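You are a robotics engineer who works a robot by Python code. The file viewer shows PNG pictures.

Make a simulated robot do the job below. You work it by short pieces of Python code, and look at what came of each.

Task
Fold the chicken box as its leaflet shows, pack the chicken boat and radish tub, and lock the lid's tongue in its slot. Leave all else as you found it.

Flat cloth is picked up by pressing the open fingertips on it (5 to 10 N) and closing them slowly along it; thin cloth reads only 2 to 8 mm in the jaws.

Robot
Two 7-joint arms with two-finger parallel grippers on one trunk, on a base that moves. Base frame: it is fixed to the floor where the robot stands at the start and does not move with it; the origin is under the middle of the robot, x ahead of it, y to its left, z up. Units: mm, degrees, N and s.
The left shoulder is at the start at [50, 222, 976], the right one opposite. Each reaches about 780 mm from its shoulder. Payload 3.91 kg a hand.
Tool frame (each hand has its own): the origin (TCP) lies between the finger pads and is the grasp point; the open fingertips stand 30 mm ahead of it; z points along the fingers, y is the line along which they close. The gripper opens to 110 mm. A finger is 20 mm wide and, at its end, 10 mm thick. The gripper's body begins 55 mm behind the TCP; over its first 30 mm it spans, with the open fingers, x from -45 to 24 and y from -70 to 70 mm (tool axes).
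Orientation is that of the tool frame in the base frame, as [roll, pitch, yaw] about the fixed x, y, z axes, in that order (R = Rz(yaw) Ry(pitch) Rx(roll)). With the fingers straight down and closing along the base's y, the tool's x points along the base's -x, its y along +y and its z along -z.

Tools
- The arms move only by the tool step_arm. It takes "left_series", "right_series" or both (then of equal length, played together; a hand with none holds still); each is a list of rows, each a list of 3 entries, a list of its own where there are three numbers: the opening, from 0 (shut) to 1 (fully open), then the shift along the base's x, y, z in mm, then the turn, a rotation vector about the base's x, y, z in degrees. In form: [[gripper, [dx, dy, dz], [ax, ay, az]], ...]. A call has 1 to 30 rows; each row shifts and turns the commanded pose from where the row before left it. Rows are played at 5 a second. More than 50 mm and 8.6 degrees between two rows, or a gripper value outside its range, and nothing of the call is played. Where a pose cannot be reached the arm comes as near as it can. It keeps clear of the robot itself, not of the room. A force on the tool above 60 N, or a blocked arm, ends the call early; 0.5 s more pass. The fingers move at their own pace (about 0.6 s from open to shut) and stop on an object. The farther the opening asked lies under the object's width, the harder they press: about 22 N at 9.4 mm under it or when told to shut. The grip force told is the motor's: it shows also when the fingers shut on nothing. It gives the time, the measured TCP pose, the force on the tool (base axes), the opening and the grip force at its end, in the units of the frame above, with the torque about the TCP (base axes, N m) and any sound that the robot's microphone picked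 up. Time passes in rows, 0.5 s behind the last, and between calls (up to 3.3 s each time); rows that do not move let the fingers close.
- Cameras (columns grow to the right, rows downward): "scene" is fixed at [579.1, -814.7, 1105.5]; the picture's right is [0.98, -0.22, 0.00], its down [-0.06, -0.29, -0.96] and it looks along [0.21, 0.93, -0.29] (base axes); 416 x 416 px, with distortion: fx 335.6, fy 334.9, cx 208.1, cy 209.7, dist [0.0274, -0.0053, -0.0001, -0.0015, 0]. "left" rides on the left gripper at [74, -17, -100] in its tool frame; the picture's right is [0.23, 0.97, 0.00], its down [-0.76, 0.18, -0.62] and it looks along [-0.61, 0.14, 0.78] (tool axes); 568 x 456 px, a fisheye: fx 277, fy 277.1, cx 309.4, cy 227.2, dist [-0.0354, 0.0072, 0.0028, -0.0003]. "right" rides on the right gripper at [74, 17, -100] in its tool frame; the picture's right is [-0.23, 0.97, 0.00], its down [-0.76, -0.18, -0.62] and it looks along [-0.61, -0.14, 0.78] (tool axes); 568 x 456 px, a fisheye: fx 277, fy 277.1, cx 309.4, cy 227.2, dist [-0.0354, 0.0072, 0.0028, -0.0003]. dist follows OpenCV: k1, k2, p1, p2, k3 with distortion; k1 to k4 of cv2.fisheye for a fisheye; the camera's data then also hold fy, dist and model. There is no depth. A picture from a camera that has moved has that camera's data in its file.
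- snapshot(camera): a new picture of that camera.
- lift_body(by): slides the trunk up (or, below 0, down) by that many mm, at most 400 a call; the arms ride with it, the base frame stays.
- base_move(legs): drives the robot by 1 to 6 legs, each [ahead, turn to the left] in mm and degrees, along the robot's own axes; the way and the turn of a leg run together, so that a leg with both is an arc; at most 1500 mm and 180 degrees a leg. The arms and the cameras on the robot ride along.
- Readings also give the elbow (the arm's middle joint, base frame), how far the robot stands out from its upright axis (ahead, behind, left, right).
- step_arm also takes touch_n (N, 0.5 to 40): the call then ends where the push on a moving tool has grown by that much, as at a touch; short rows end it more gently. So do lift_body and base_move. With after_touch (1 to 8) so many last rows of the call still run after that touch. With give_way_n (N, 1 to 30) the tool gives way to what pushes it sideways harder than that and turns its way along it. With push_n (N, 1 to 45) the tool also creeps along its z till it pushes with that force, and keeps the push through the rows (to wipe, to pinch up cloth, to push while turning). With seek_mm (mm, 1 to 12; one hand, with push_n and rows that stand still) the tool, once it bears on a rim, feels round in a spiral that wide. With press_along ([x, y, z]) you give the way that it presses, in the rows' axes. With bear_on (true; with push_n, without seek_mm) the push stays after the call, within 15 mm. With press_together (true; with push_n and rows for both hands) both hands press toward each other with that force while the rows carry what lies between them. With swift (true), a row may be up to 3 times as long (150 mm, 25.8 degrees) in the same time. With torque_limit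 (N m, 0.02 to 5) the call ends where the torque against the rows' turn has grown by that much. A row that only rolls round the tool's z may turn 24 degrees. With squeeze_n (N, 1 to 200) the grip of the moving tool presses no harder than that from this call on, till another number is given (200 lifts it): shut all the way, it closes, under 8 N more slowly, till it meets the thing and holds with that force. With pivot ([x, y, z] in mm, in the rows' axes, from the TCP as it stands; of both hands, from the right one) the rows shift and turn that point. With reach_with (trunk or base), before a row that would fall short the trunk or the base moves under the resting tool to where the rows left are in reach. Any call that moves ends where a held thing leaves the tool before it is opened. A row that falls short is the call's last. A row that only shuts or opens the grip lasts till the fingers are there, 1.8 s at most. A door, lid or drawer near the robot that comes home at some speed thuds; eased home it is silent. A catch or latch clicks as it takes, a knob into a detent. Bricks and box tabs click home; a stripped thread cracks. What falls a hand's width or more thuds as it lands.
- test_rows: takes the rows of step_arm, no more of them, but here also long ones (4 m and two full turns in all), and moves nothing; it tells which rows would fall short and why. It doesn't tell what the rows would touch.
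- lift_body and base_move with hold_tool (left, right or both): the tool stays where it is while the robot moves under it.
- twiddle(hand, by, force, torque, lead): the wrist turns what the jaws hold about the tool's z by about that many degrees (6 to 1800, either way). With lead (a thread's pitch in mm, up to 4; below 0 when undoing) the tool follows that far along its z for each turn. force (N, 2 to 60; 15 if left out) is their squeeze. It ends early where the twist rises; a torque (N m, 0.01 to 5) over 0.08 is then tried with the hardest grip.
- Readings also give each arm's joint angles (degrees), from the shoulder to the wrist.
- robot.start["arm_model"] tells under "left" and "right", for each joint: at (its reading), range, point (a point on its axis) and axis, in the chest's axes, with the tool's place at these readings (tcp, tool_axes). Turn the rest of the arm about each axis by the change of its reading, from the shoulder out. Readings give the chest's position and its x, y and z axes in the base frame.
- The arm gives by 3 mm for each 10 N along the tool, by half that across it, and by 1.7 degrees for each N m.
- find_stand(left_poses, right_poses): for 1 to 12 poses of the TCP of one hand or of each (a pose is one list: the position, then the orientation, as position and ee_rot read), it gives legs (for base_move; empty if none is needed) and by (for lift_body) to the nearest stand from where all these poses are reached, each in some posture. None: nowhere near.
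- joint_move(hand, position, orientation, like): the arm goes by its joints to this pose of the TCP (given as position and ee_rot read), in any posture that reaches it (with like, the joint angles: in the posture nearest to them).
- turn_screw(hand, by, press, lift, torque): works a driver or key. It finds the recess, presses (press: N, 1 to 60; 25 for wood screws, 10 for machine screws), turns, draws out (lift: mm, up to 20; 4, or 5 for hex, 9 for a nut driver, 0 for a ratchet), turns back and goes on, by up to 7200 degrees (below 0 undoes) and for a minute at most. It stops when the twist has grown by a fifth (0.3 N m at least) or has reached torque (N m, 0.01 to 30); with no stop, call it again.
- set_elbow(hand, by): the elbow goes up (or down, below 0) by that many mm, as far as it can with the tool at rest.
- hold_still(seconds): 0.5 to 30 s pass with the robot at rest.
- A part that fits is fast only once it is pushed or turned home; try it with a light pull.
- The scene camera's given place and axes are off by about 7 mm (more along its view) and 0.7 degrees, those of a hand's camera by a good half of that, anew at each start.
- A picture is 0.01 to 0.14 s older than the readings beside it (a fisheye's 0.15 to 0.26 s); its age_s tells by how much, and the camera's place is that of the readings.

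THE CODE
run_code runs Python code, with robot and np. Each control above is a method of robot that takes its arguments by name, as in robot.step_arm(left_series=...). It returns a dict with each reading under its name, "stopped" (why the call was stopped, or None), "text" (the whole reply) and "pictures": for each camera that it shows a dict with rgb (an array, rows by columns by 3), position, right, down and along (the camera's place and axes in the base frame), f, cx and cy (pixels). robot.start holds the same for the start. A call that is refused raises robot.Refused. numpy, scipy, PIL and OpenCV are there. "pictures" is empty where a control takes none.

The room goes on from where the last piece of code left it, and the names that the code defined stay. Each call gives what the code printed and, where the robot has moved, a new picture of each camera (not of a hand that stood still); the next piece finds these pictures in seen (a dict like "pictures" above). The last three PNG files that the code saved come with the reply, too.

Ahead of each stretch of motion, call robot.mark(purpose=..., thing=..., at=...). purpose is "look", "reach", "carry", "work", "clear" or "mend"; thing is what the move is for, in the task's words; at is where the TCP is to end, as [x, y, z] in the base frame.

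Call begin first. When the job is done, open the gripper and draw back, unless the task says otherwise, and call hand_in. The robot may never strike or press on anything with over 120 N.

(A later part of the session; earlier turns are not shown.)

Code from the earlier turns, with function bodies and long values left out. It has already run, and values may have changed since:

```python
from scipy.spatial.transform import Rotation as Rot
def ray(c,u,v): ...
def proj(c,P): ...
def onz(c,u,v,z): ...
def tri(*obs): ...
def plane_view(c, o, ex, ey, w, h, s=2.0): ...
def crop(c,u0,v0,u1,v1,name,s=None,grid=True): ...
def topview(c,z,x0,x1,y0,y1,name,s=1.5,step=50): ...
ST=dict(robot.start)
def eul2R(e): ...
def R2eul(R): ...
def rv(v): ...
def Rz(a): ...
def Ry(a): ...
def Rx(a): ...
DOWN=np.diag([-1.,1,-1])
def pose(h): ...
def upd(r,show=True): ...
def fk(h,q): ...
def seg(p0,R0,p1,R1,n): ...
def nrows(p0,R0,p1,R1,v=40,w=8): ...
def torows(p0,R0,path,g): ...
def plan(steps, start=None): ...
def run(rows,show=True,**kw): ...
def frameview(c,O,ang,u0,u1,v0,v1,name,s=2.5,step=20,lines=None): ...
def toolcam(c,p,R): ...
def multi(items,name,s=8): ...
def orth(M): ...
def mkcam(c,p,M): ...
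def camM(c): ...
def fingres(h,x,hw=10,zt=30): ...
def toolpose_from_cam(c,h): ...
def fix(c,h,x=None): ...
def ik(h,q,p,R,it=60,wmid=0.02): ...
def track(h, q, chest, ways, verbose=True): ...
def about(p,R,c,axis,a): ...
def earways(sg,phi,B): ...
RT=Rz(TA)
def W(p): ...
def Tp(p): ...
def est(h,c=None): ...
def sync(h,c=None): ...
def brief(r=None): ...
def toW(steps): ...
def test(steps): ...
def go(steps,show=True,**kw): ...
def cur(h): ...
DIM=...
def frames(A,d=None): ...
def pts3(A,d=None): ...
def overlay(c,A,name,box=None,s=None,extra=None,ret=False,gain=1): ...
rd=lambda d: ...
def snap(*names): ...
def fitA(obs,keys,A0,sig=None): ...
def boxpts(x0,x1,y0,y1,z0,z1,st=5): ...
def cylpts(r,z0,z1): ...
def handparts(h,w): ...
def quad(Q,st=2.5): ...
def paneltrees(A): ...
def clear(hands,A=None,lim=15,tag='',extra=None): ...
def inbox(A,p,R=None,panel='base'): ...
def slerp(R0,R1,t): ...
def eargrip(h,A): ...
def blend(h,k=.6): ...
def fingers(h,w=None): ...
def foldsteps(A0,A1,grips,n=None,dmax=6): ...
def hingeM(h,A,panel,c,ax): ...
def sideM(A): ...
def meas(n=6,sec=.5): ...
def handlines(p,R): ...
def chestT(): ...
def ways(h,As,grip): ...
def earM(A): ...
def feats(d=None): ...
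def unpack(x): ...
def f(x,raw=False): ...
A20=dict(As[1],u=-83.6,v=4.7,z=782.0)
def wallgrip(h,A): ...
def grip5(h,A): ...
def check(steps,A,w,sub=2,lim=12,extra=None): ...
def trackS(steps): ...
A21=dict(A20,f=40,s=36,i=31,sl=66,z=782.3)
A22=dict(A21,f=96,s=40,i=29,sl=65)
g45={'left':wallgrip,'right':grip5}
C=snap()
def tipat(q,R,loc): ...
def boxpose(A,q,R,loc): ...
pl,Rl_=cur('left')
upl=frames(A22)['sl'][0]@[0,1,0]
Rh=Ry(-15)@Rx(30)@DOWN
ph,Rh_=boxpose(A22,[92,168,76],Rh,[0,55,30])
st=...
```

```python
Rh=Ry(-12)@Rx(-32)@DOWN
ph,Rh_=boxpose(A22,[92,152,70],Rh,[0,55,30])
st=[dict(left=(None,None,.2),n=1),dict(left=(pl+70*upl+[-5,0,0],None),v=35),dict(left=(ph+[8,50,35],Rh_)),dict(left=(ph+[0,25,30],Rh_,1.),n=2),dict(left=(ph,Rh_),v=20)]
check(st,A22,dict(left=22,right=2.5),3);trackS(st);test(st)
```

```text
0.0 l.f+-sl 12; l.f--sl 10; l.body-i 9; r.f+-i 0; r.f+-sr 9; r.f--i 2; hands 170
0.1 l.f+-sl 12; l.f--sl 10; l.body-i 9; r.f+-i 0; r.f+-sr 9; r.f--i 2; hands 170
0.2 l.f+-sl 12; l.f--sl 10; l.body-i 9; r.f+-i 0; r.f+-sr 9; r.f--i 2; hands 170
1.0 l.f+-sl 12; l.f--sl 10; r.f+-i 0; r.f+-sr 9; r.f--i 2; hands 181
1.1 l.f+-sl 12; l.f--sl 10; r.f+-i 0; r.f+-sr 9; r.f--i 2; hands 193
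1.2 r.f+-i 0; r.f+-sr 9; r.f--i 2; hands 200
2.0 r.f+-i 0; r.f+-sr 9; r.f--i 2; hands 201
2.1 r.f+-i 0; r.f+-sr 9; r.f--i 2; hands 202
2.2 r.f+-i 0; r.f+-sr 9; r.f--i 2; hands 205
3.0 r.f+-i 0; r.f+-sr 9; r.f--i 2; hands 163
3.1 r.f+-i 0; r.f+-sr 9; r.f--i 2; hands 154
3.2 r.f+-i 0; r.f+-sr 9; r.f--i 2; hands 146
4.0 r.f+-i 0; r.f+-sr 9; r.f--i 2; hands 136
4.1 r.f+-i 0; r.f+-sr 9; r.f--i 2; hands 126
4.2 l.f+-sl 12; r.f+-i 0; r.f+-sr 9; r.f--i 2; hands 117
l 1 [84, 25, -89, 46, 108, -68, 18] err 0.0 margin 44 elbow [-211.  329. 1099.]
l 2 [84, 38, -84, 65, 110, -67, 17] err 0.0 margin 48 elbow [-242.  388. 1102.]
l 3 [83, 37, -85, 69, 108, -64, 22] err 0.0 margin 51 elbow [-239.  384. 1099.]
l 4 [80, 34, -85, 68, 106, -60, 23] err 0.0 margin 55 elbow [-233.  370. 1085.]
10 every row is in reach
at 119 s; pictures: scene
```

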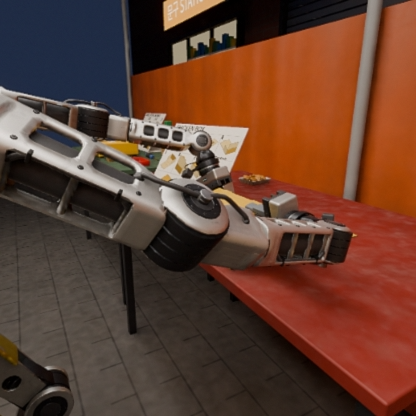

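```python
st=[dict(left=(None,None,.2),n=1),dict(left=(pl+70*upl+[-5,0,0],None),v=35),dict(left=(ph+[20,32,32],slerp(Rl_,Rh_,.7))),dict(left=(ph+[0,14,24],Rh_,1.),n=2),dict(left=(ph,Rh_),v=15),dict(left=())]
robot.mark(purpose='reach',thing='left side wall and inner wall of the chicken box',at=list(W(ph)))
r=go(st);blend('left',.4)
C=snap()
overlay(C['left'],A22,'a.png',(0,0,480,320))
overlay(C['right'],A22,'b.png',(200,0,568,300),gain=1.5)
```

```text
l T [ 47.7 125.  904.3] fk [ 47.5 125.1 906.1] cmd [ 46.1 125.  905.6] dR [-0.1  0.2 -0. ] F [0.  0.1 0.1] M [-0.03, -0.01, -0.01] w 110.1 0.1 q [83, 33, -91, 68, 111, -58, 22]
r T [ 37.5 -92.1 895.8] fk [ 38.2 -92.4 896.6] cmd [ 38.4 -92.2 895.4] dR [ 0.   0.1 -0.5] F [-0.2  0.2  1. ] M [0.05, -0.1, 0.03] w 2.0 21.9 q [56, 19, -53, 33, 145, -81, 151]
 t 122.0 stopped: None []
at 122 s; pictures: scene, left, a.png, b.png
```

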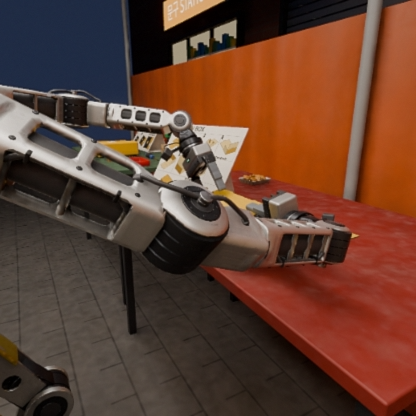

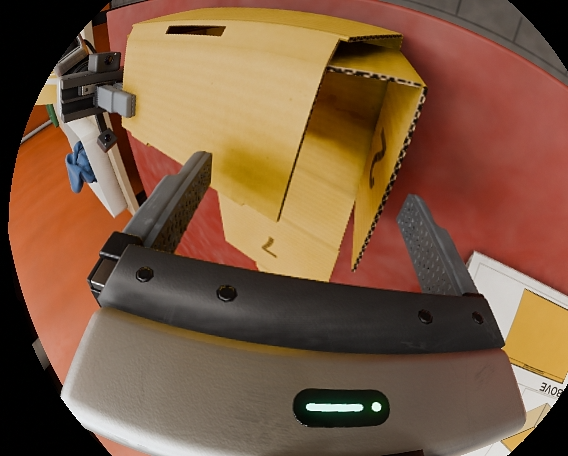

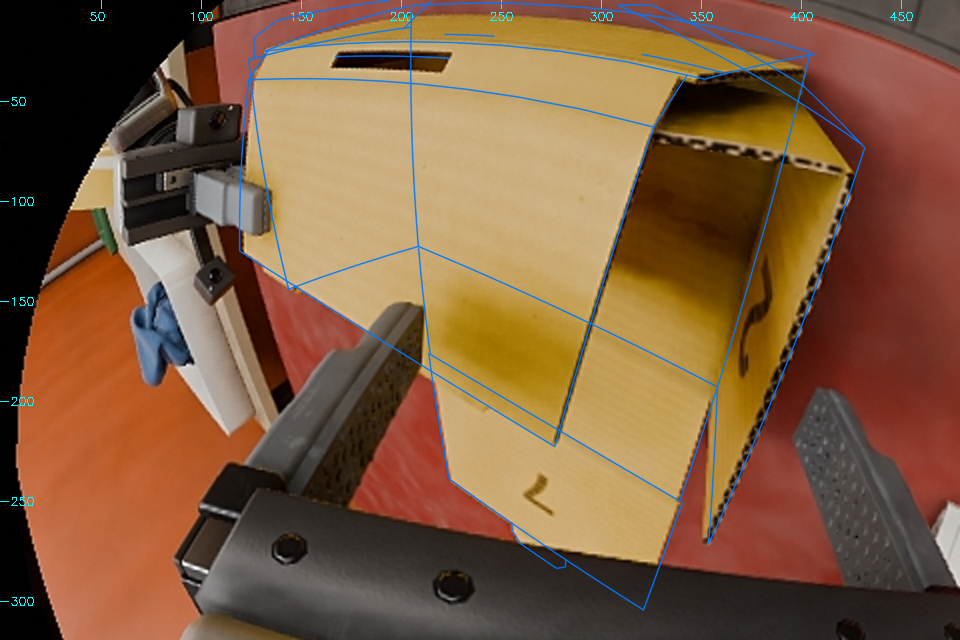

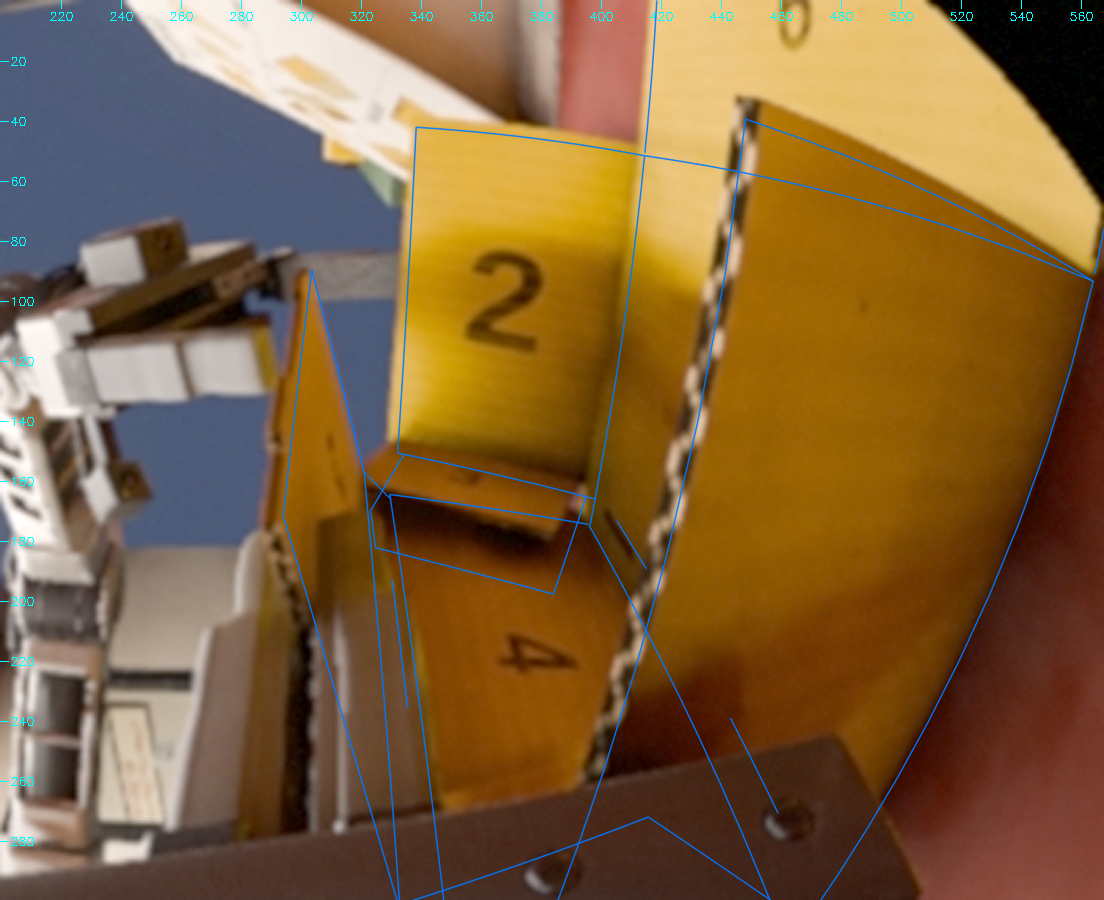

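```python
A23=fitA([(C['left'],dict(iEL=(277,222),s1L=(327.5,62),s0L=(342,39),f0L=(400.5,35),sideFL=(424,86),sideBL=(353,271),lidR=(224.5,240),tsR=(166,30.5),tsL=(223,30.5),iER=(121,126))),(C['right'],dict(iEL=(303,90),iER=(293,172),sideBR=(445,32),baseBR=(563,92),baseBL=(412,48),sideFL=(329.5,147),slotOL=(402,169.5),slotIL=(413,189),earAL=(383,179)))],['u','v','yaw','z','pitch','sl','sr','el','f','s','i'],dict(A22,el=100,er=100),dict(z=3,pitch=1.5))
overlay(C['left'],A23,'a.png',(100,0,480,290))
```

```text
{'u': -33.9, 'v': 6.4, 'yaw': -1.3, 'z': 784.9, 'pitch': 0.8, 'roll': 0.0, 'sl': 65.9, 'sr': 69.3, 'el': 92.7, 'er': 100.0, 'f': 93.5, 's': 44.5, 'i': 27.6, 'b': 0.0, 'l': 0.0, 't': 0.0}
res [[0.2, 3.3], [-1.4, 4.8], [1.1, -0.1], [7.1, -4.1], [3.7, -1.9], [-3.1, 3.4], [-0.5, -2.7], [-1.5, -3.1], [-0.6, -1.4], [-2.0, -1.4], [0.1, -2.1], [0.2, -0.0], [0.0, -0.3], [0.7, -0.9], [2.1, 0.6], [0.3, -0.0], [1.2, 0.6], [-0.2, -3.0], [2.4, 0.1]]
at 122 s; pictures: a.png
```

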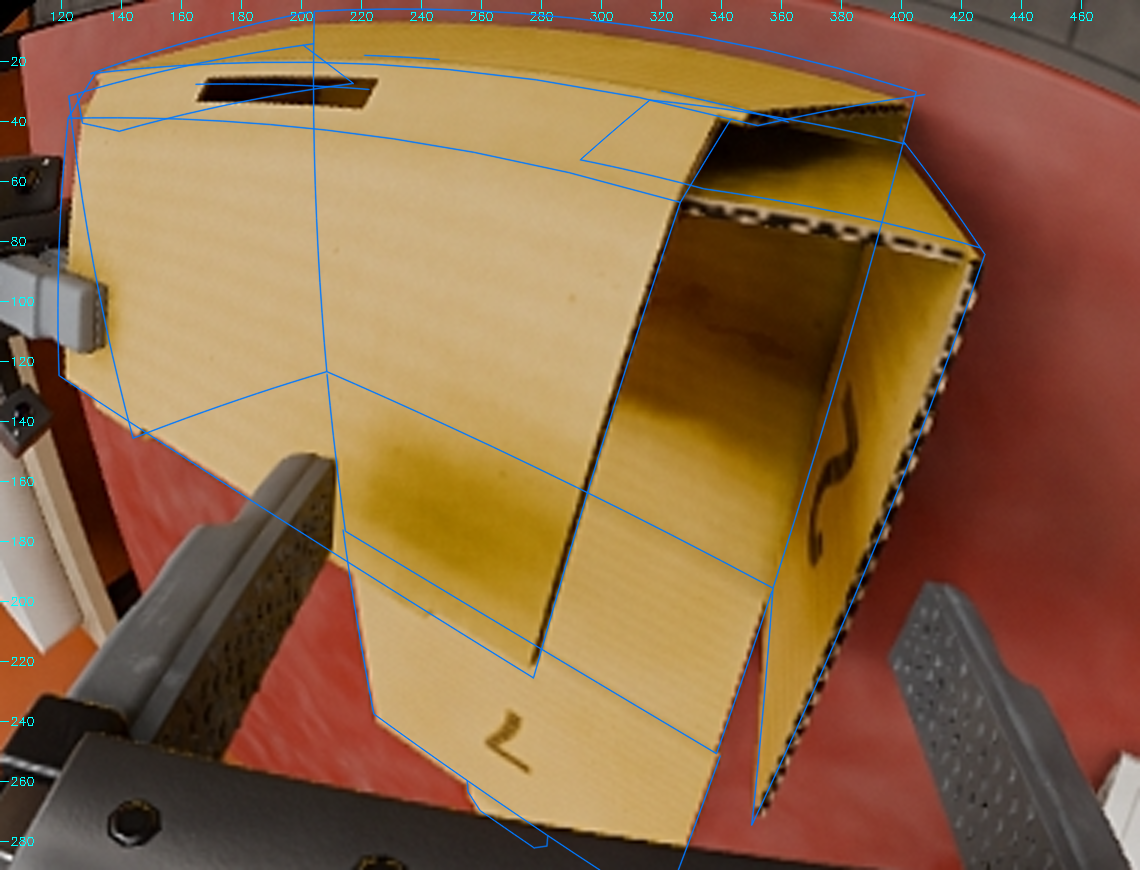

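```python
A23.update(u=-33.8,v=6,yaw=-1.2,z=783.5,pitch=.4)
TH=1.8
def pin5(A,a,v): return inbox(A,[-DIM['Hf']-DIM['S']-a,v,-TH],None,'i')[0]
def leftS(A,a,v,tilt,pitch,w,dz=0):
    R=Rz(A['yaw'])@Ry(-pitch)@Rx(-tilt)@DOWN
    return tipat(pin5(A,a,v)+[0,0,dz],R,[9.5,-w/2,30]),R,w/110
def tobox(A,p):
    Rb,t=frames(A)['base'];return Rb.T@(np.array(p)-t)
t1=leftS(A23,62,11,27,12,110,6)
print(tobox(A23,t1[0]+t1[1]@[0,55,30]),tobox(A23,t1[0]+t1[1]@[0,-55,30]))
robot.mark(purpose='work',thing='left side wall of the chicken box',at=list(W(t1[0])))
r=go([dict(left=t1,v=9)])
r=go([dict(left=leftS(A23,62,11,27,12,110,-4),v=1.5)],touch_n=2)
meas(1);brief();C=snap()
A24=dict(A23,sl=88,el=85)
overlay(C['left'],A24,'a.png',(100,0,520,300))
overlay(C['right'],A24,'b.png',(200,0,568,300),gain=1.5)
```

```text
[ 96.7 109.   73.8] [ 86.   11.  122.6]
l T [ 55.1  76.8 906.9] fk [ 54.8  76.9 908.7] cmd [ 54.2  77.8 907.2] dR [0.1 0.2 0.1] F [-0.2 -0.2 -0.1] M [0.06, 0.01, 0.0] w 110.1 0.1 q [86, 25, -93, 64, 105, -59, 30]
r T [ 37.8 -92.4 895.9] fk [ 37.7 -92.  896. ] cmd [ 38.4 -92.2 895.4] dR [-0.1  0.1 -0.6] F [ 1.1 -1.3  0.8] M [0.0, -0.09, -0.07] w 2.0 22.4 q [56, 19, -53, 33, 145, -81, 151]
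 t 123.7 stopped: None []
l T [ 54.3  79.  902.3] fk [ 54.5  78.1 902.9] cmd [ 54.4  78.6 902.6] dR [0. 0. 0.] F [-1.  -0.3  0.4] M [-0.02, 0.01, 0.02] w 110.1 0.0 q [85, 25, -93, 64, 105, -58, 29]
r T [ 36.9 -92.5 895.5] fk [ 37.4 -92.5 896.3] cmd [ 38.4 -92.2 895.4] dR [-0.   0.  -0.9] F [-1.1 -0.9  0.4] M [0.0, -0.09, 0.09] w 2.0 21.7 q [56, 20, -52, 34, 145, -80, 151]
 t 125.3 stopped: stopped in row 6 (left hand): the force on the tool changed by as much as was asked; the commanded pose now lies on the row's line, as far along as the tool got ["stopped in row 6 (left hand): the force on the tool changed by as much as was asked; the commanded pose now lies on the row's line, as far along as the tool got"]
l T [ 54.6  78.5 901.5] fk [ 54.   78.1 904. ] cmd [ 54.4  78.6 902.6] dR [0. 0. 0.] F [0.2 0.2 0.3] M [-0.0, -0.01, -0.03] w 110.1 0.0 q [85, 25, -93, 64, 105, -58, 30]
r T [ 37.1 -92.5 895.6] fk [ 37.4 -92.5 896.3] cmd [ 38.4 -92.2 895.4] dR [-0.  -0.1 -0.9] F [-0.6  0.2 -0. ] M [0.02, -0.11, 0.06] w 2.0 21.9 q [56, 20, -52, 34, 145, -80, 151]
at 126 s; pictures: scene, left, a.png, b.png
```

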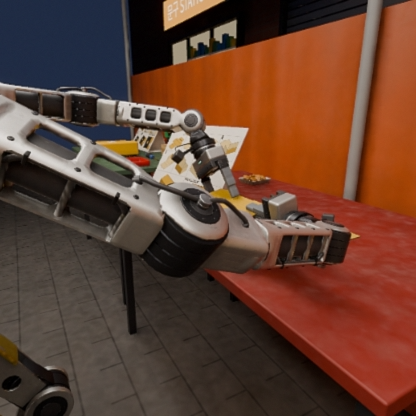

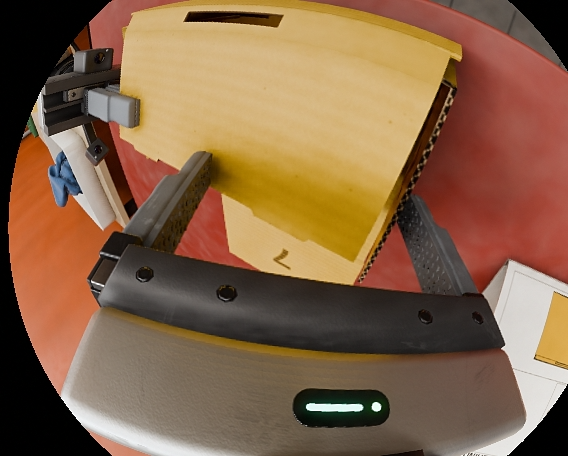

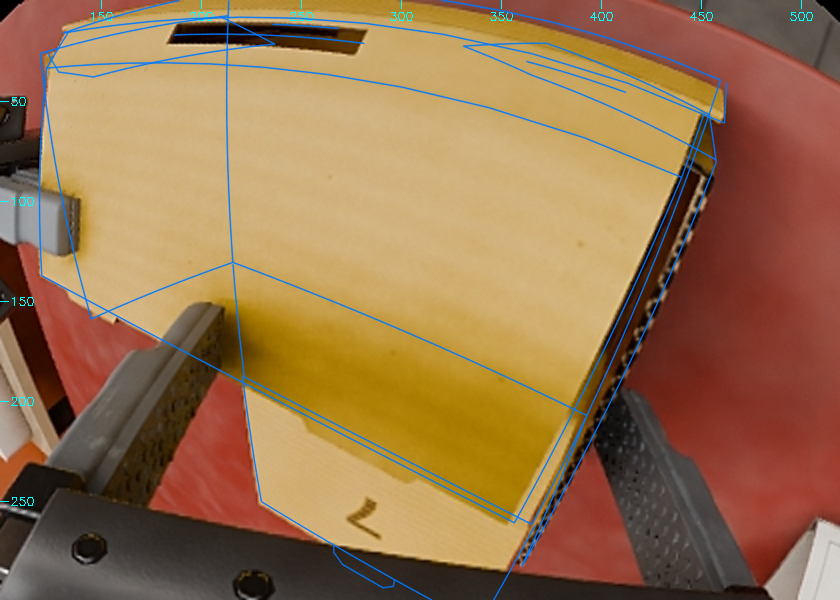

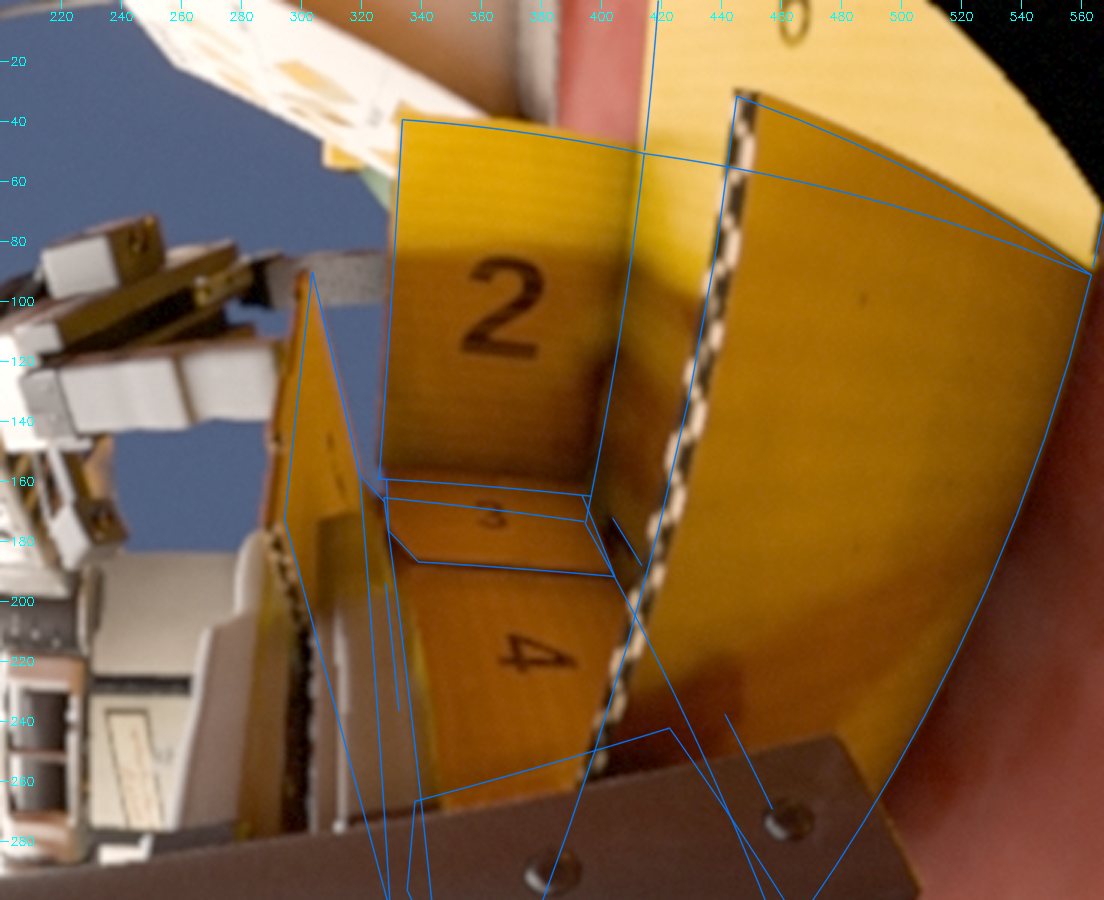

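```python
pr,Rr_=cur('right');pl,Rl_=cur('left')
Rc=Rz(20)@Ry(-45)@DOWN
def clamp(A,du=0,dv=0,h=72): return boxpose(A,[35.8+du,-109+dv,h],Rc,[-9.5,-55,30])
pc,Rc_=clamp(A24,-12,-38)
print(Rot.from_matrix(Rc_@Rr_.T).as_rotvec(degrees=True))
st=[dict(left=(pl+[0,0,-1.5],None),right=(None,None,.12),n=2),dict(right=(pr+[0,-50,2],None),v=25),dict(right=(pr+[-35,-110,25],slerp(Rr_,Rc_,.35))),dict(right=(pc+[-35,-70,15],slerp(Rr_,Rc_,.7))),dict(right=(pc+[-30,-12,0],Rc_,1.)),dict(right=(pc,Rc_),v=15)]
check(st,A24,dict(left=110,right=2.5),3);trackS(st);test(st)
```

```text
[ 37.  112.  -87.8]
0.0 l.f+-sl 2; l.f--i 2; r.f+-i 6; r.f+-sr 4; r.f--i 7; hands 70
0.1 l.f+-sl 2; l.f--i 2; r.f+-i 6; r.f+-sr 4; r.f--i 7; hands 70
0.2 l.f+-sl 2; l.f--i 1; r.f+-i 6; r.f+-sr 4; r.f--i 7; hands 70
1.0 l.f+-sl 2; l.f--i 1; r.f+-i 5; r.f+-sr 7; r.f--i 8; hands 87
1.1 l.f+-sl 2; l.f--i 1; r.f+-i 5; r.f+-sr 8; r.f--i 8; hands 103
1.2 l.f+-sl 2; l.f--i 1; r.f+-sr 12; hands 120
2.0 l.f+-sl 2; l.f--i 1; hands 140
2.1 l.f+-sl 2; l.f--i 1; hands 159
2.2 l.f+-sl 2; l.f--i 1; hands 180
3.0 l.f+-sl 2; l.f--i 1; hands 177
3.1 l.f+-sl 2; l.f--i 1; hands 180
3.2 l.f+-sl 2; l.f--i 1; hands 190
4.0 l.f+-sl 2; l.f--i 1; hands 173
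4.1 l.f+-sl 2; l.f--i 1; hands 156
4.2 l.f+-sl 2; l.f--i 1; hands 141
5.0 l.f+-sl 2; l.f--i 1; hands 131
5.1 l.f+-sl 2; l.f--i 1; hands 121
5.2 l.f+-sl 2; l.f--i 1; hands 111
l 0 [85, 25, -93, 64, 104, -58, 30] err 0.0 margin 48 elbow [-211.  329. 1101.]
r 1 [59, 20, -51, 22, 144, -91, 148] err 0.0 margin 20 elbow [-237. -309.  992.]
r 2 [24, 46, -37, 82, 164, -38, 172] err 16.6 margin 0 elbow [-385. -428.  937.]
r 3 [-13, 22, -20, 127, 164, 32, 172] err 28.7 margin 0 elbow [-534. -326.  852.]
r 4 [2, -23, -8, 124, 164, 84, 159] err 27.2 margin 0 elbow [-461. -104.  856.]
r 5 [7, -23, -7, 117, 164, 82, 161] err 6.2 margin 0 elbow [-435. -104.  859.]
28 right hand would fall short: row 10, 11, 12, 13, 14, 15, 16, 17, 18, 19, 20, 21, 22, 23, 24, 25 (row 10: joint 5, 7 at its end (1 is at the shoulder); short by 7.0 mm and 5.0 degrees; another posture of the arm reaches the last pose; with reach_with the robot looks for a place from which the rows are in reach)
at 126 s; pictures: scene
```

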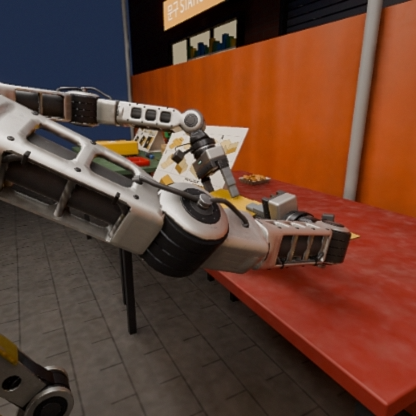

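```python
def swing(R,z):
    z=np.array(z,float)/np.linalg.norm(z);a=np.cross(R[:,2],z);n=np.linalg.norm(a)
    return R if n<1e-9 else rv(a/n*np.degrees(np.arctan2(n,R[:,2]@z)))@R
def swtw(R0,R1,t,tt=None,wrap=0):
    Rs=swing(R0,R1[:,2]);tw=Rot.from_matrix(Rs.T@R1).as_rotvec(degrees=True)[2]+wrap
    return slerp(R0,Rs,t)@Rz(tw*(t if tt is None else tt))
Rc=Rz(20)@Ry(-35)@DOWN
pc,Rc_=clamp(A24,-12,-38)
st=[dict(left=(pl+[0,0,-1.5],None),right=(None,None,.12),n=2),dict(right=(pr+[0,-50,2],None),v=25),dict(right=(pr+[-25,-90,25],swtw(Rr_,Rc_,.25,.35))),dict(right=(pc+[5,-70,30],swtw(Rr_,Rc_,.6,.7))),dict(right=(pc+[-22,-16,4],Rc_)),dict(right=(pc,Rc_,1.),n=3)]
st[4]['right']+=(1.,)
check(st,A24,dict(left=110,right=2.5),3);trackS(st);test(st)
Aend=dict(A24,f=90,s=90,i=90,sr=89,er=80,el=80,z=782.2,pitch=0)
clear({'left':(*leftS(Aend,62,11,0,0,98)[:2],98),'right':(*clamp(Aend),110)},Aend)
```

```text
0.0 l.f+-sl 2; l.f--i 2; r.f+-i 6; r.f+-sr 4; r.f--i 7; hands 70
0.1 l.f+-sl 2; l.f--i 2; r.f+-i 6; r.f+-sr 4; r.f--i 7; hands 70
0.2 l.f+-sl 2; l.f--i 1; r.f+-i 6; r.f+-sr 4; r.f--i 7; hands 70
1.0 l.f+-sl 2; l.f--i 1; r.f+-i 5; r.f+-sr 7; r.f--i 8; hands 87
1.1 l.f+-sl 2; l.f--i 1; r.f+-i 5; r.f+-sr 8; r.f--i 8; hands 103
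1.2 l.f+-sl 2; l.f--i 1; r.f+-sr 12; hands 120
2.0 l.f+-sl 2; l.f--i 1; hands 133
2.1 l.f+-sl 2; l.f--i 1; hands 147
2.2 l.f+-sl 2; l.f--i 1; hands 161
3.0 l.f+-sl 2; l.f--i 1; hands 159
3.1 l.f+-sl 2; l.f--i 1; hands 161
3.2 l.f+-sl 2; l.f--i 1; hands 168
4.0 l.f+-sl 2; l.f--i 1; hands 163
4.1 l.f+-sl 2; l.f--i 1; hands 147
4.2 l.f+-sl 2; l.f--i 1; hands 134
5.0 l.f+-sl 2; l.f--i 1; hands 126
5.1 l.f+-sl 2; l.f--i 1; hands 118
5.2 l.f+-sl 2; l.f--i 1; hands 111
l 0 [85, 25, -93, 64, 104, -58, 30] err 0.0 margin 48 elbow [-211.  329. 1101.]
r 1 [59, 20, -51, 22, 144, -91, 148] err 0.0 margin 20 elbow [-237. -309.  992.]
r 2 [55, 45, -71, 60, 164, -62, 172] err 36.8 margin 0 elbow [-301. -419. 1003.]
r 3 [1, 22, -31, 125, 164, 53, 172] err 64.2 margin 0 elbow [-468. -326.  848.]
r 4 [12, -23, -4, 119, 164, 98, 158] err 81.2 margin 0 elbow [-411. -105.  865.]
r 5 [15, -23, -4, 113, 164, 95, 160] err 3.2 margin 0 elbow [-398. -105.  869.]
30 right hand would fall short: row 9, 10, 11, 12, 13, 14, 15, 16, 17, 18, 19, 20, 21, 22, 23, 24, 25, 26, 27 (row 9: joint 5, 7 at its end (1 is at the shoulder); short by 6.0 mm and 7.0 degrees; another posture of the arm reaches the last pose; with reach_with the robot looks for a place from which the rows are in reach)
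 l.f+-s 6; l.f+-i 6; l.f+-sl 1; l.f+-el 4; l.f--s 2; l.f--i 1; r.f+-f 2; r.f+-s 9; r.f--f 14; r.f--s 12; r.f--i 12; r.f--sr 2; r.f--er 10; hands 19
at 126 s; pictures: scene
```

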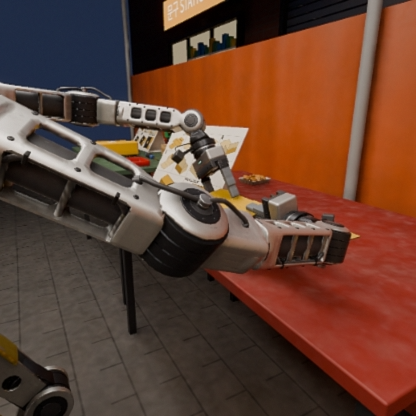

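```python
def clamp(A,du=0,dv=0,h=72): return boxpose(A,[35.8+du,-109+dv,h],Rc,[9.5,55,30])
for be in(45,60):
    Rc=Rz(20)@Ry(-be)@DOWN@Rz(180)
    pc,Rc_=clamp(A24,-12,-38)
    st=[dict(left=(pl+[0,0,-1.5],None),right=(None,None,.12),n=2),dict(right=(pr+[0,-50,2],None),v=25),dict(right=(pr+[-35,-75,15],swtw(Rr_,Rc_,.3,.5))),dict(right=(pc+[-25,-16,8],Rc_)),dict(right=(pc,Rc_,1.),n=3)]
    trackS(st);test(st)
    clear({'left':(*leftS(Aend,62,11,0,0,98)[:2],98),'right':(*clamp(Aend),110)},Aend)
    for q0 in([60,50,-70,110,60,-30,-120],[60,50,-70,110,-100,30,60],[20,40,-30,110,-160,30,100]):
        q,ep,er,pts=ik('right',q0,pc-chestT(),Rc_,it=200);print(q,ep,er,pts[3]+chestT())
```

```text
l 0 [85, 25, -93, 64, 104, -58, 30] err 0.0 margin 48 elbow [-211.  329. 1101.]
r 1 [59, 20, -51, 22, 144, -91, 148] err 0.0 margin 20 elbow [-237. -309.  992.]
r 2 [45, 46, -49, 77, 131, -54, 152] err 0.0 margin 20 elbow [-327. -428.  984.]
r 3 [105, 39, -147, 124, 164, 45, 131] err 18.3 margin 0 elbow [-255. -403. 1172.]
r 4 [105, 34, -147, 116, 164, 40, 137] err 17.3 margin 0 elbow [-239. -378. 1178.]
20 right hand would fall short: row 17, 18, 19, 20 (row 17: the arm would meet the robot's body; short by 7.0 mm and 4.0 degrees; another posture of the arm reaches the last pose; with reach_with the robot looks for a place from which the rows are in reach)
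 l.f+-s 6; l.f+-i 6; l.f+-sl 1; l.f+-el 4; l.f--s 2; l.f--i 1; r.f+-f 14; r.f+-s 12; r.f+-i 12; r.f+-sr 2; r.f+-er 10; r.f--f 2; r.f--s 11; hands 19
[  59.9   43.   -81.   117.4   26.1  -64.9 -116.8] 0.014275824210781938 0.0016253073824577646 [-287.  -411.3 1014.7]
[  63.2   43.3  -84.8  117.4 -153.5   63.8   65.7] 0.0018651085757990992 0.001881900774785114 [-282.2 -412.4 1025.7]
[  48.9   40.8  -68.2  117.4 -155.6   68.7   54.6] 0.01674027943176319 0.002661505945438572 [-304.6 -403.   977.2]
l 0 [85, 25, -93, 64, 104, -58, 30] err 0.0 margin 48 elbow [-211.  329. 1101.]
r 1 [59, 20, -51, 22, 144, -91, 148] err 0.0 margin 20 elbow [-237. -309.  992.]
r 2 [39, 45, -44, 78, 134, -51, 143] err 0.1 margin 29 elbow [-338. -425.  968.]
r 3 [102, 34, -147, 125, 164, 61, 131] err 6.3 margin 0 elbow [-238. -381. 1162.]
r 4 [101, 29, -147, 119, 164, 58, 136] err 7.5 margin 0 elbow [-225. -358. 1162.]
21 right hand would fall short: row 21 (row 21: the arm would meet the robot's body; short by 10.0 mm and 0.0 degrees; another posture of the arm reaches the last pose; with reach_with the robot looks for a place from which the rows are in reach)
 l.f+-s 6; l.f+-i 6; l.f+-sl 1; l.f+-el 4; l.f--s 2; l.f--i 1; r.f+-f 14; r.f+-s 13; r.f+-i 12; r.f+-sr 2; r.f+-er 10; r.f--f 2; r.f--s 13; hands 19
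[  44.5   44.7  -74.7  119.4   -0.   -57.2 -110.9] 0.016968555411704504 0.0019183723415253573 [-326.8 -418.4  971.1]
[  -1.     1.1  -10.1  118.7 -164.    57.4  -11.9] 8.91332573330356 5.6224365497311615 [-473.9 -224.9  829.8]
[  -1.6    0.1   -9.6  118.7 -164.    57.7  -13. ] 11.640745386937112 5.632696030581533 [-477.2 -219.9  829.7]
at 126 s; pictures: scene
```

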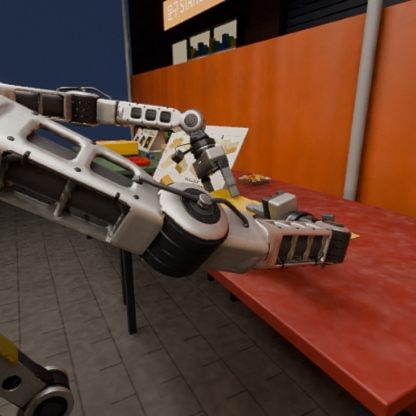

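```python
Rc=Rz(20)@Ry(-45)@DOWN
def clamp(A,du=0,dv=0,h=72): return boxpose(A,[35.8+du,-109+dv,h],Rc,[-9.5,-55,30])
def chestR(): return RT.T@np.array(ST['chest axes']).T
def ikT(h,q,p,R,it=150):
    Ac=chestR();return ik(h,q,Ac.T@(np.array(p)-chestT()),Ac.T@R,it=it)
def fkT(h,q):
    p,R,pts,_=fk(h,q);Ac=chestR();return Ac@p+chestT(),Ac@R
pc,Rc_=clamp(A24,-12,-38)
qa=ikT('right',ST['right_joint angles'],pr+[0,-50,2],Rr_)[0];qb=ikT('right',[60,43,-81,117,26,-65,63],pc+[-22,-16,8],Rc_)[0];print(qa,qb)
mid=[fkT('right',qa+(qb-qa)*t) for t in(.2,.4,.6,.8)]
for m in mid:print(m[0],m[1][:,2])
pos=[pr+[-20,-70,10],pr+[-45,-78,12],pr+[-80,-68,12],pr+[-108,-45,8]];print(pr,pc)
st=[dict(left=(pl+[0,0,-1.5],None),right=(None,None,.12),n=2),dict(right=(pr+[0,-50,2],None),v=25)]+[dict(right=(p_,m[1]),w=8.5) for p_,m in zip(pos,mid)]+[dict(right=(pc+[-22,-16,8],Rc_,1.),w=8.5),dict(right=(pc,Rc_),n=2)]
check(st[1:],A24,dict(left=110,right=13),2);trackS(st);test(st)
```

```text
[ 59.2  19.9 -51.5  22.4 144.5 -91.  148. ] [ 58.9  48.2 -80.4 123.9  25.8 -66.2  64.3]
[   1.5 -128.5  853. ] [-0.2  0.9 -0.5]
[ -21.7 -143.3  816.1] [-0.2  0.5 -0.8]
[ -30.6 -158.7  806. ] [ 0.1  0.2 -1. ]
[ -42.1 -150.4  827.4] [ 0.4  0.1 -0.9]
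[ 38.4 -92.2 895.4] [-57.2 -98.4 868.7]
0.0 l.f+-sl 2; l.f--i 3; r.f+-i 5; r.f+-sr 8; r.f--i 8; hands 95
0.1 l.f+-sl 2; l.f--i 3; r.f+-sr 12; hands 120
1.0 l.f+-sl 2; l.f--i 3; r.f+-sr 11; hands 128
1.1 l.f+-sl 2; l.f--i 3; hands 140
2.0 l.f+-sl 2; l.f--i 3; hands 151
2.1 l.f+-sl 2; l.f--i 3; hands 158
3.0 l.f+-sl 2; l.f--i 3; hands 152
3.1 l.f+-sl 2; l.f--i 3; hands 155
4.0 l.f+-sl 2; l.f--i 3; hands 152
4.1 l.f+-sl 2; l.f--i 3; hands 155
5.0 l.f+-sl 2; l.f--i 3; hands 117
5.1 l.f+-sl 2; l.f--i 3; hands 133
6.0 l.f+-sl 2; l.f--i 3; hands 122
6.1 l.f+-sl 2; l.f--i 3; hands 112
l 0 [85, 25, -93, 64, 104, -58, 30] err 0.0 margin 48 elbow [-211.  329. 1101.]
r 1 [59, 20, -51, 22, 144, -91, 148] err 0.0 margin 20 elbow [-237. -309.  992.]
r 2 [66, 27, -58, 38, 123, -93, 132] err 0.0 margin 22 elbow [-235. -344. 1027.]
r 3 [70, 35, -65, 64, 104, -89, 117] err 0.0 margin 26 elbow [-247. -379. 1049.]
r 4 [72, 42, -72, 93, 83, -83, 104] err 0.0 margin 32 elbow [-263. -407. 1063.]
r 5 [73, 45, -80, 114, 59, -78, 89] err 0.0 margin 30 elbow [-274. -420. 1067.]
r 6 [68, 49, -90, 124, 26, -64, 70] err 0.0 margin 20 elbow [-292. -433. 1048.]
r 7 [68, 44, -90, 118, 27, -62, 69] err 0.0 margin 26 elbow [-277. -415. 1041.]
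36 every row is in reach
at 126 s; pictures: scene
```

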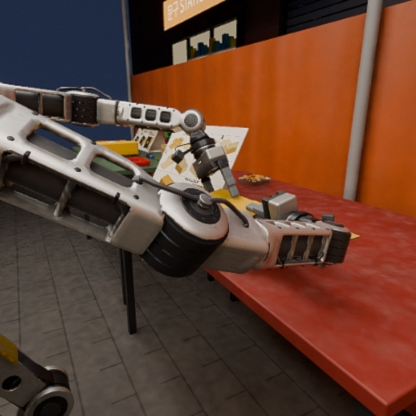

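```python
robot.mark(purpose='reach',thing='front right corner of the chicken box',at=list(W(pc)))
r=go(st[:3]+[dict(left=())]);rest=st[3:]
C=snap()
overlay(C['left'],A24,'a.png',(100,0,520,300))
overlay(C['right'],A24,'b.png',(150,0,568,300),gain=1.5)
```

```text
l T [ 53.5  78.  901. ] fk [ 53.9  77.6 901.9] cmd [ 54.4  78.6 901.1] dR [-0.2  0.1 -0.1] F [-0.6 -0.2  1.7] M [-0.05, 0.02, 0.01] w 110.1 0.1 q [85, 25, -93, 64, 105, -58, 29]
r T [  16.7 -163.3  904.3] fk [  17.6 -163.   905.4] cmd [  18.4 -162.2  905.4] dR [ 0.4 -0.1 -0.6] F [-0.2 -0.5  1. ] M [0.03, 0.01, 0.02] w 13.2 0.0 q [66, 28, -60, 40, 125, -91, 132]
 t 128.6 stopped: None []
at 129 s; pictures: scene, right, a.png, b.png
```

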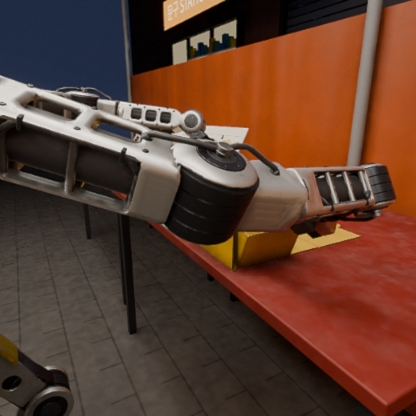

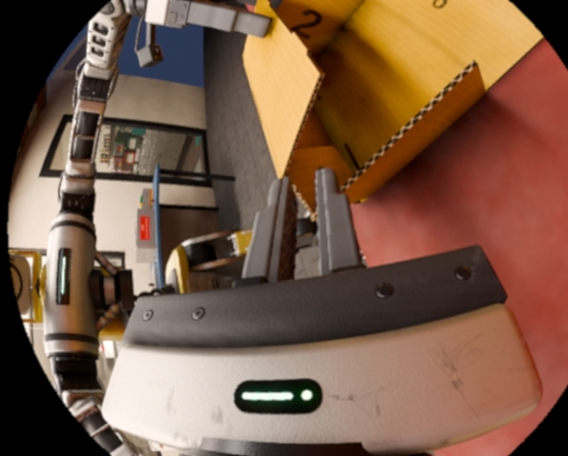

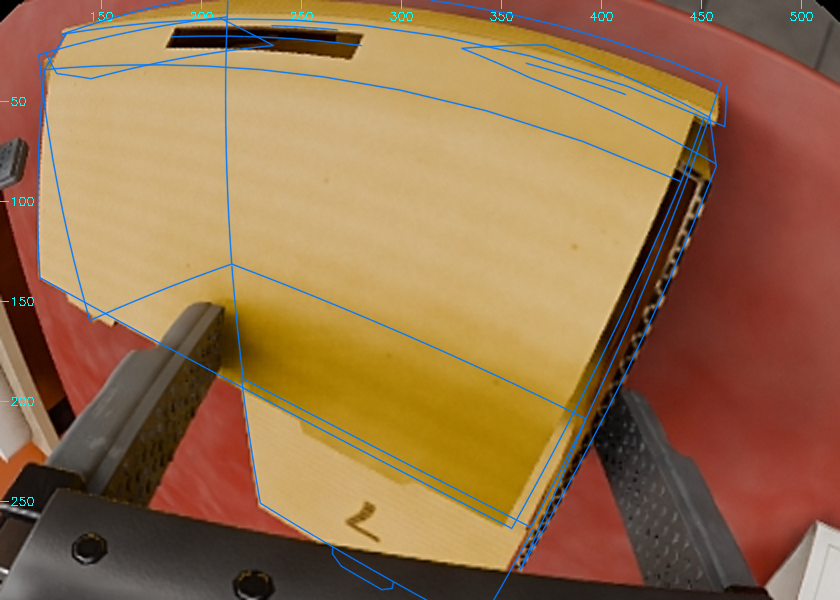

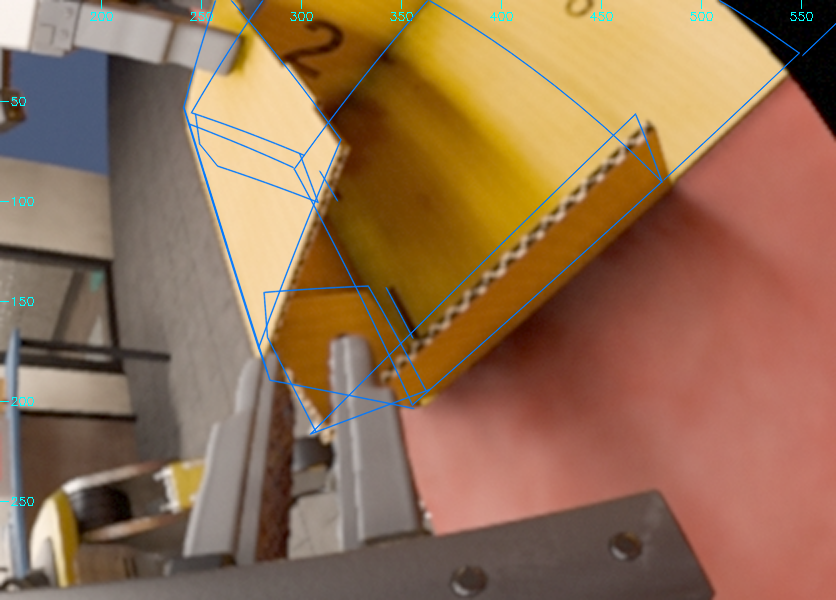

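```python
Cm=C
rest[-1]=dict(right=(pc+[0,-3,0],Rc_),n=2)
r=go(rest+[dict(left=())]);blend('right',.4)
C=snap()
overlay(C['right'],A24,'b.png',(100,0,520,300),gain=1.3,extra=fingers('right'))
overlay(C['scene'],A24,'c.png',(120,150,400,330))
multi([(C['left'],410,20,480,110),(C['left'],170,0,290,40),(C['left'],215,235,375,295)],'a.png',s=4)
```

```text
l T [ 53.5  78.  901.2] fk [ 54.1  77.9 902. ] cmd [ 54.4  78.6 901.1] dR [-0.2  0.  -0.1] F [0.4 0.6 1.5] M [-0.13, -0.03, -0.03] w 110.1 0.0 q [85, 25, -93, 64, 105, -58, 30]
r T [ -57.5 -100.3  867.9] fk [ -58.2 -100.4  868.9] cmd [ -57.2 -101.4  868.7] dR [ 0.   0.8 -0. ] F [-0.7 -0.5  0. ] M [0.0, 0.0, 0.01] w 110.5 0.0 q [70, 44, -93, 118, 28, -62, 71]
 t 134.4 stopped: None []
at 134 s; pictures: scene, right, b.png, c.png, a.png
```

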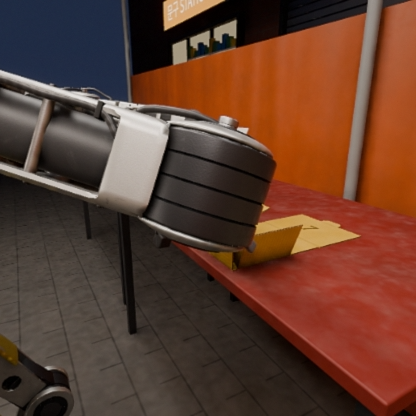

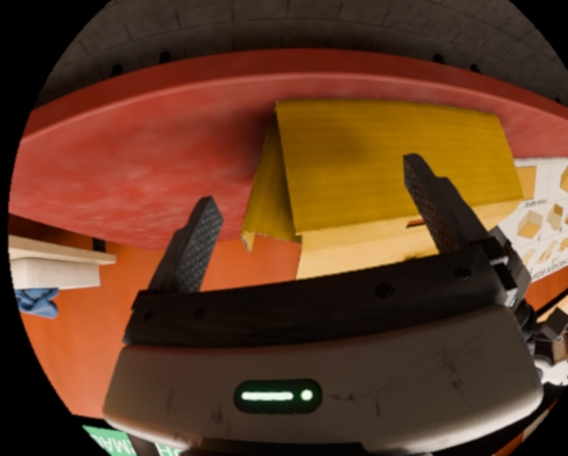

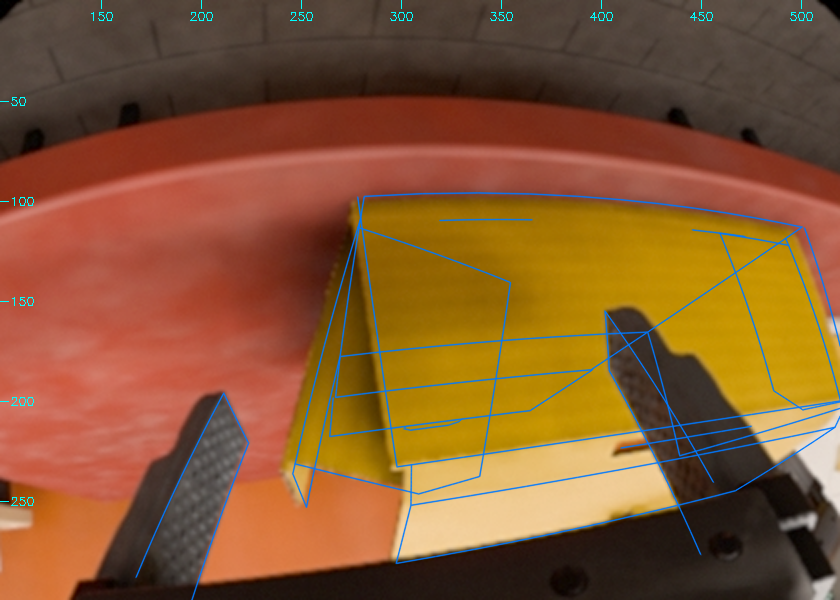

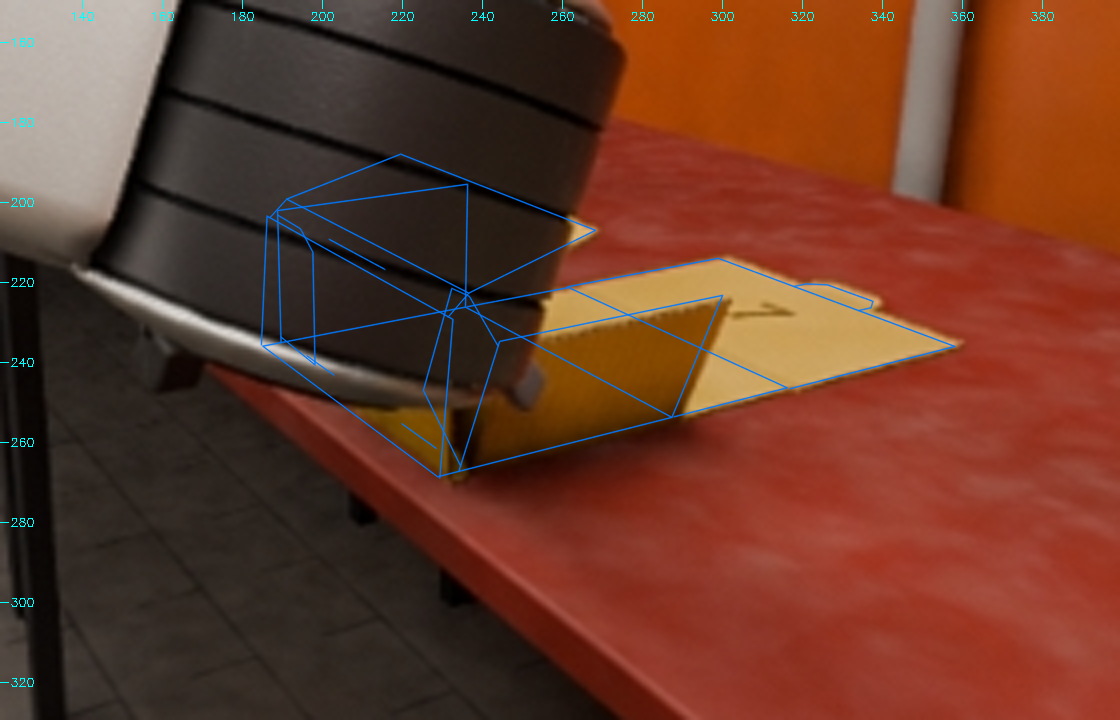

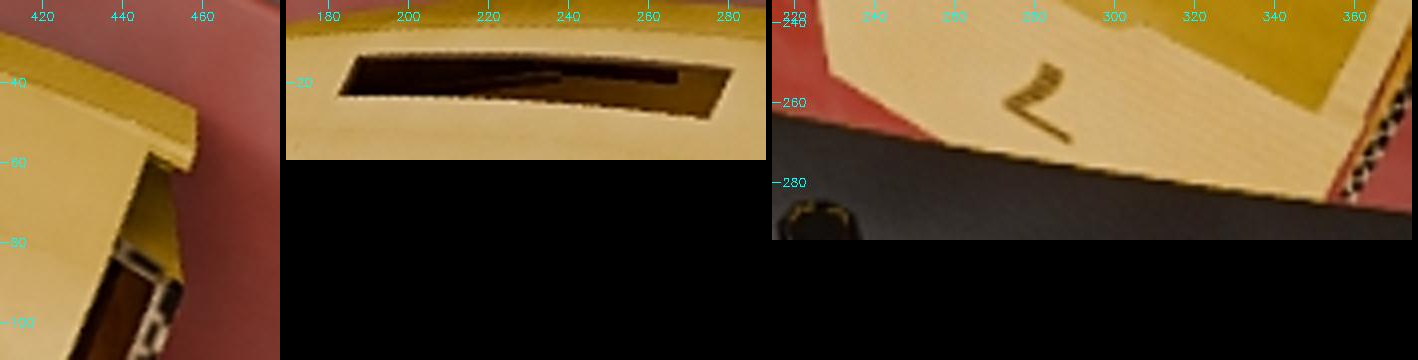

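```python
def pts3(A,d=None):
    F=frames(A,d);P={}
    for k,(p,u,v) in feats(d).items():
        P[k]=F[p][0]@np.array([u,v,0.])+F[p][1];P[k+'_']=P[k]-TH*F[p][0][:,2]
    return P
A25=fitA([(C['left'],dict(f0L_=(458.5,46.5),fTL_=(457.5,62),s0L_=(446.5,57),tsR_=(185,18),tsL_=(278,22.5),sideFL_=(455,90),iEL_=(351.5,263),lidR=(228.5,253))),
 (C['right'],dict(f0R_=(275,101),fTR_=(295,234.5),f0L_=(496,113),fTL_=(523,200),sideFR_=(241,237))),
 (C['scene'],dict(lidR=(360.3,235),lidL=(301,213.5),sideBR_=(302.3,224),f0R_=(232.3,270)))],['u','v','yaw','z','sl','sr','f','s','i'],dict(A24,pitch=0,z=782.2),dict(z=1))
```

```text
{'u': -28.2, 'v': 4.3, 'yaw': -1.2, 'z': 782.5, 'pitch': 0.0, 'roll': 0.0, 'sl': 87.7, 'sr': 69.6, 'el': 85.0, 'er': 100.0, 'f': 91.6, 's': 39.5, 'i': 36.2, 'b': 0.0, 'l': 0.0, 't': 0.0}
res [[0.3, -1.1], [-0.2, -0.8], [0.1, 0.9], [-2.8, 0.5], [-2.0, -0.1], [-0.4, 3.7], [0.2, 0.1], [0.2, -0.1], [0.2, -0.9], [-0.3, -2.7], [1.8, 0.7], [0.9, -1.7], [0.1, -1.4], [-0.2, 0.1], [-0.4, -0.2], [0.5, -0.6], [-1.0, -0.7]]
at 134 s; pictures: none, as the robot has not moved
```

```python
A25.update(s=41,i=35,z=782.2)
robot.mark(purpose='work',thing='right side wall of the chicken box',at=list(W(clamp(A25)[0])))
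r=go([dict(right=clamp(A25,-7,-27),v=10),dict(right=clamp(A25,-5,-2),v=6),dict(right=clamp(A25,0.5,0.3),v=3),dict(left=())])
C=snap();A26=dict(A25,sr=89,er=80,el=80)
overlay(C['right'],A26,'b.png',(100,50,520,300),gain=1.3,s=3)
overlay(C['left'],A26,'a.png',(80,0,520,300),s=3)
pl,Rl_=cur('left');Rb,t=frames(A26)['i'];print(Rb.T@(pl+Rl_@[9.5,-55,30]-t)+[DIM['Hf']+DIM['S'],0,0])
```

```text
l T [ 53.7  78.1 901.2] fk [ 54.3  77.6 902.2] cmd [ 54.4  78.6 901.1] dR [-0.2  0.  -0. ] F [1.2 0.4 1.9] M [-0.07, -0.01, 0.06] w 110.1 0.1 q [85, 25, -93, 64, 105, -58, 30]
r T [-39.8 -61.5 867. ] fk [-39.6 -63.2 867.9] cmd [-38.3 -62.  868.7] dR [-0.3  0.4 -0.2] F [-1.1 -0.7 -0.5] M [0.05, 0.03, -0.02] w 110.5 0.0 q [70, 36, -92, 111, 28, -64, 71]
 t 136.4 stopped: None []
[-60.9  13.3  -3.6]
at 136 s; pictures: scene, right, b.png, a.png
```

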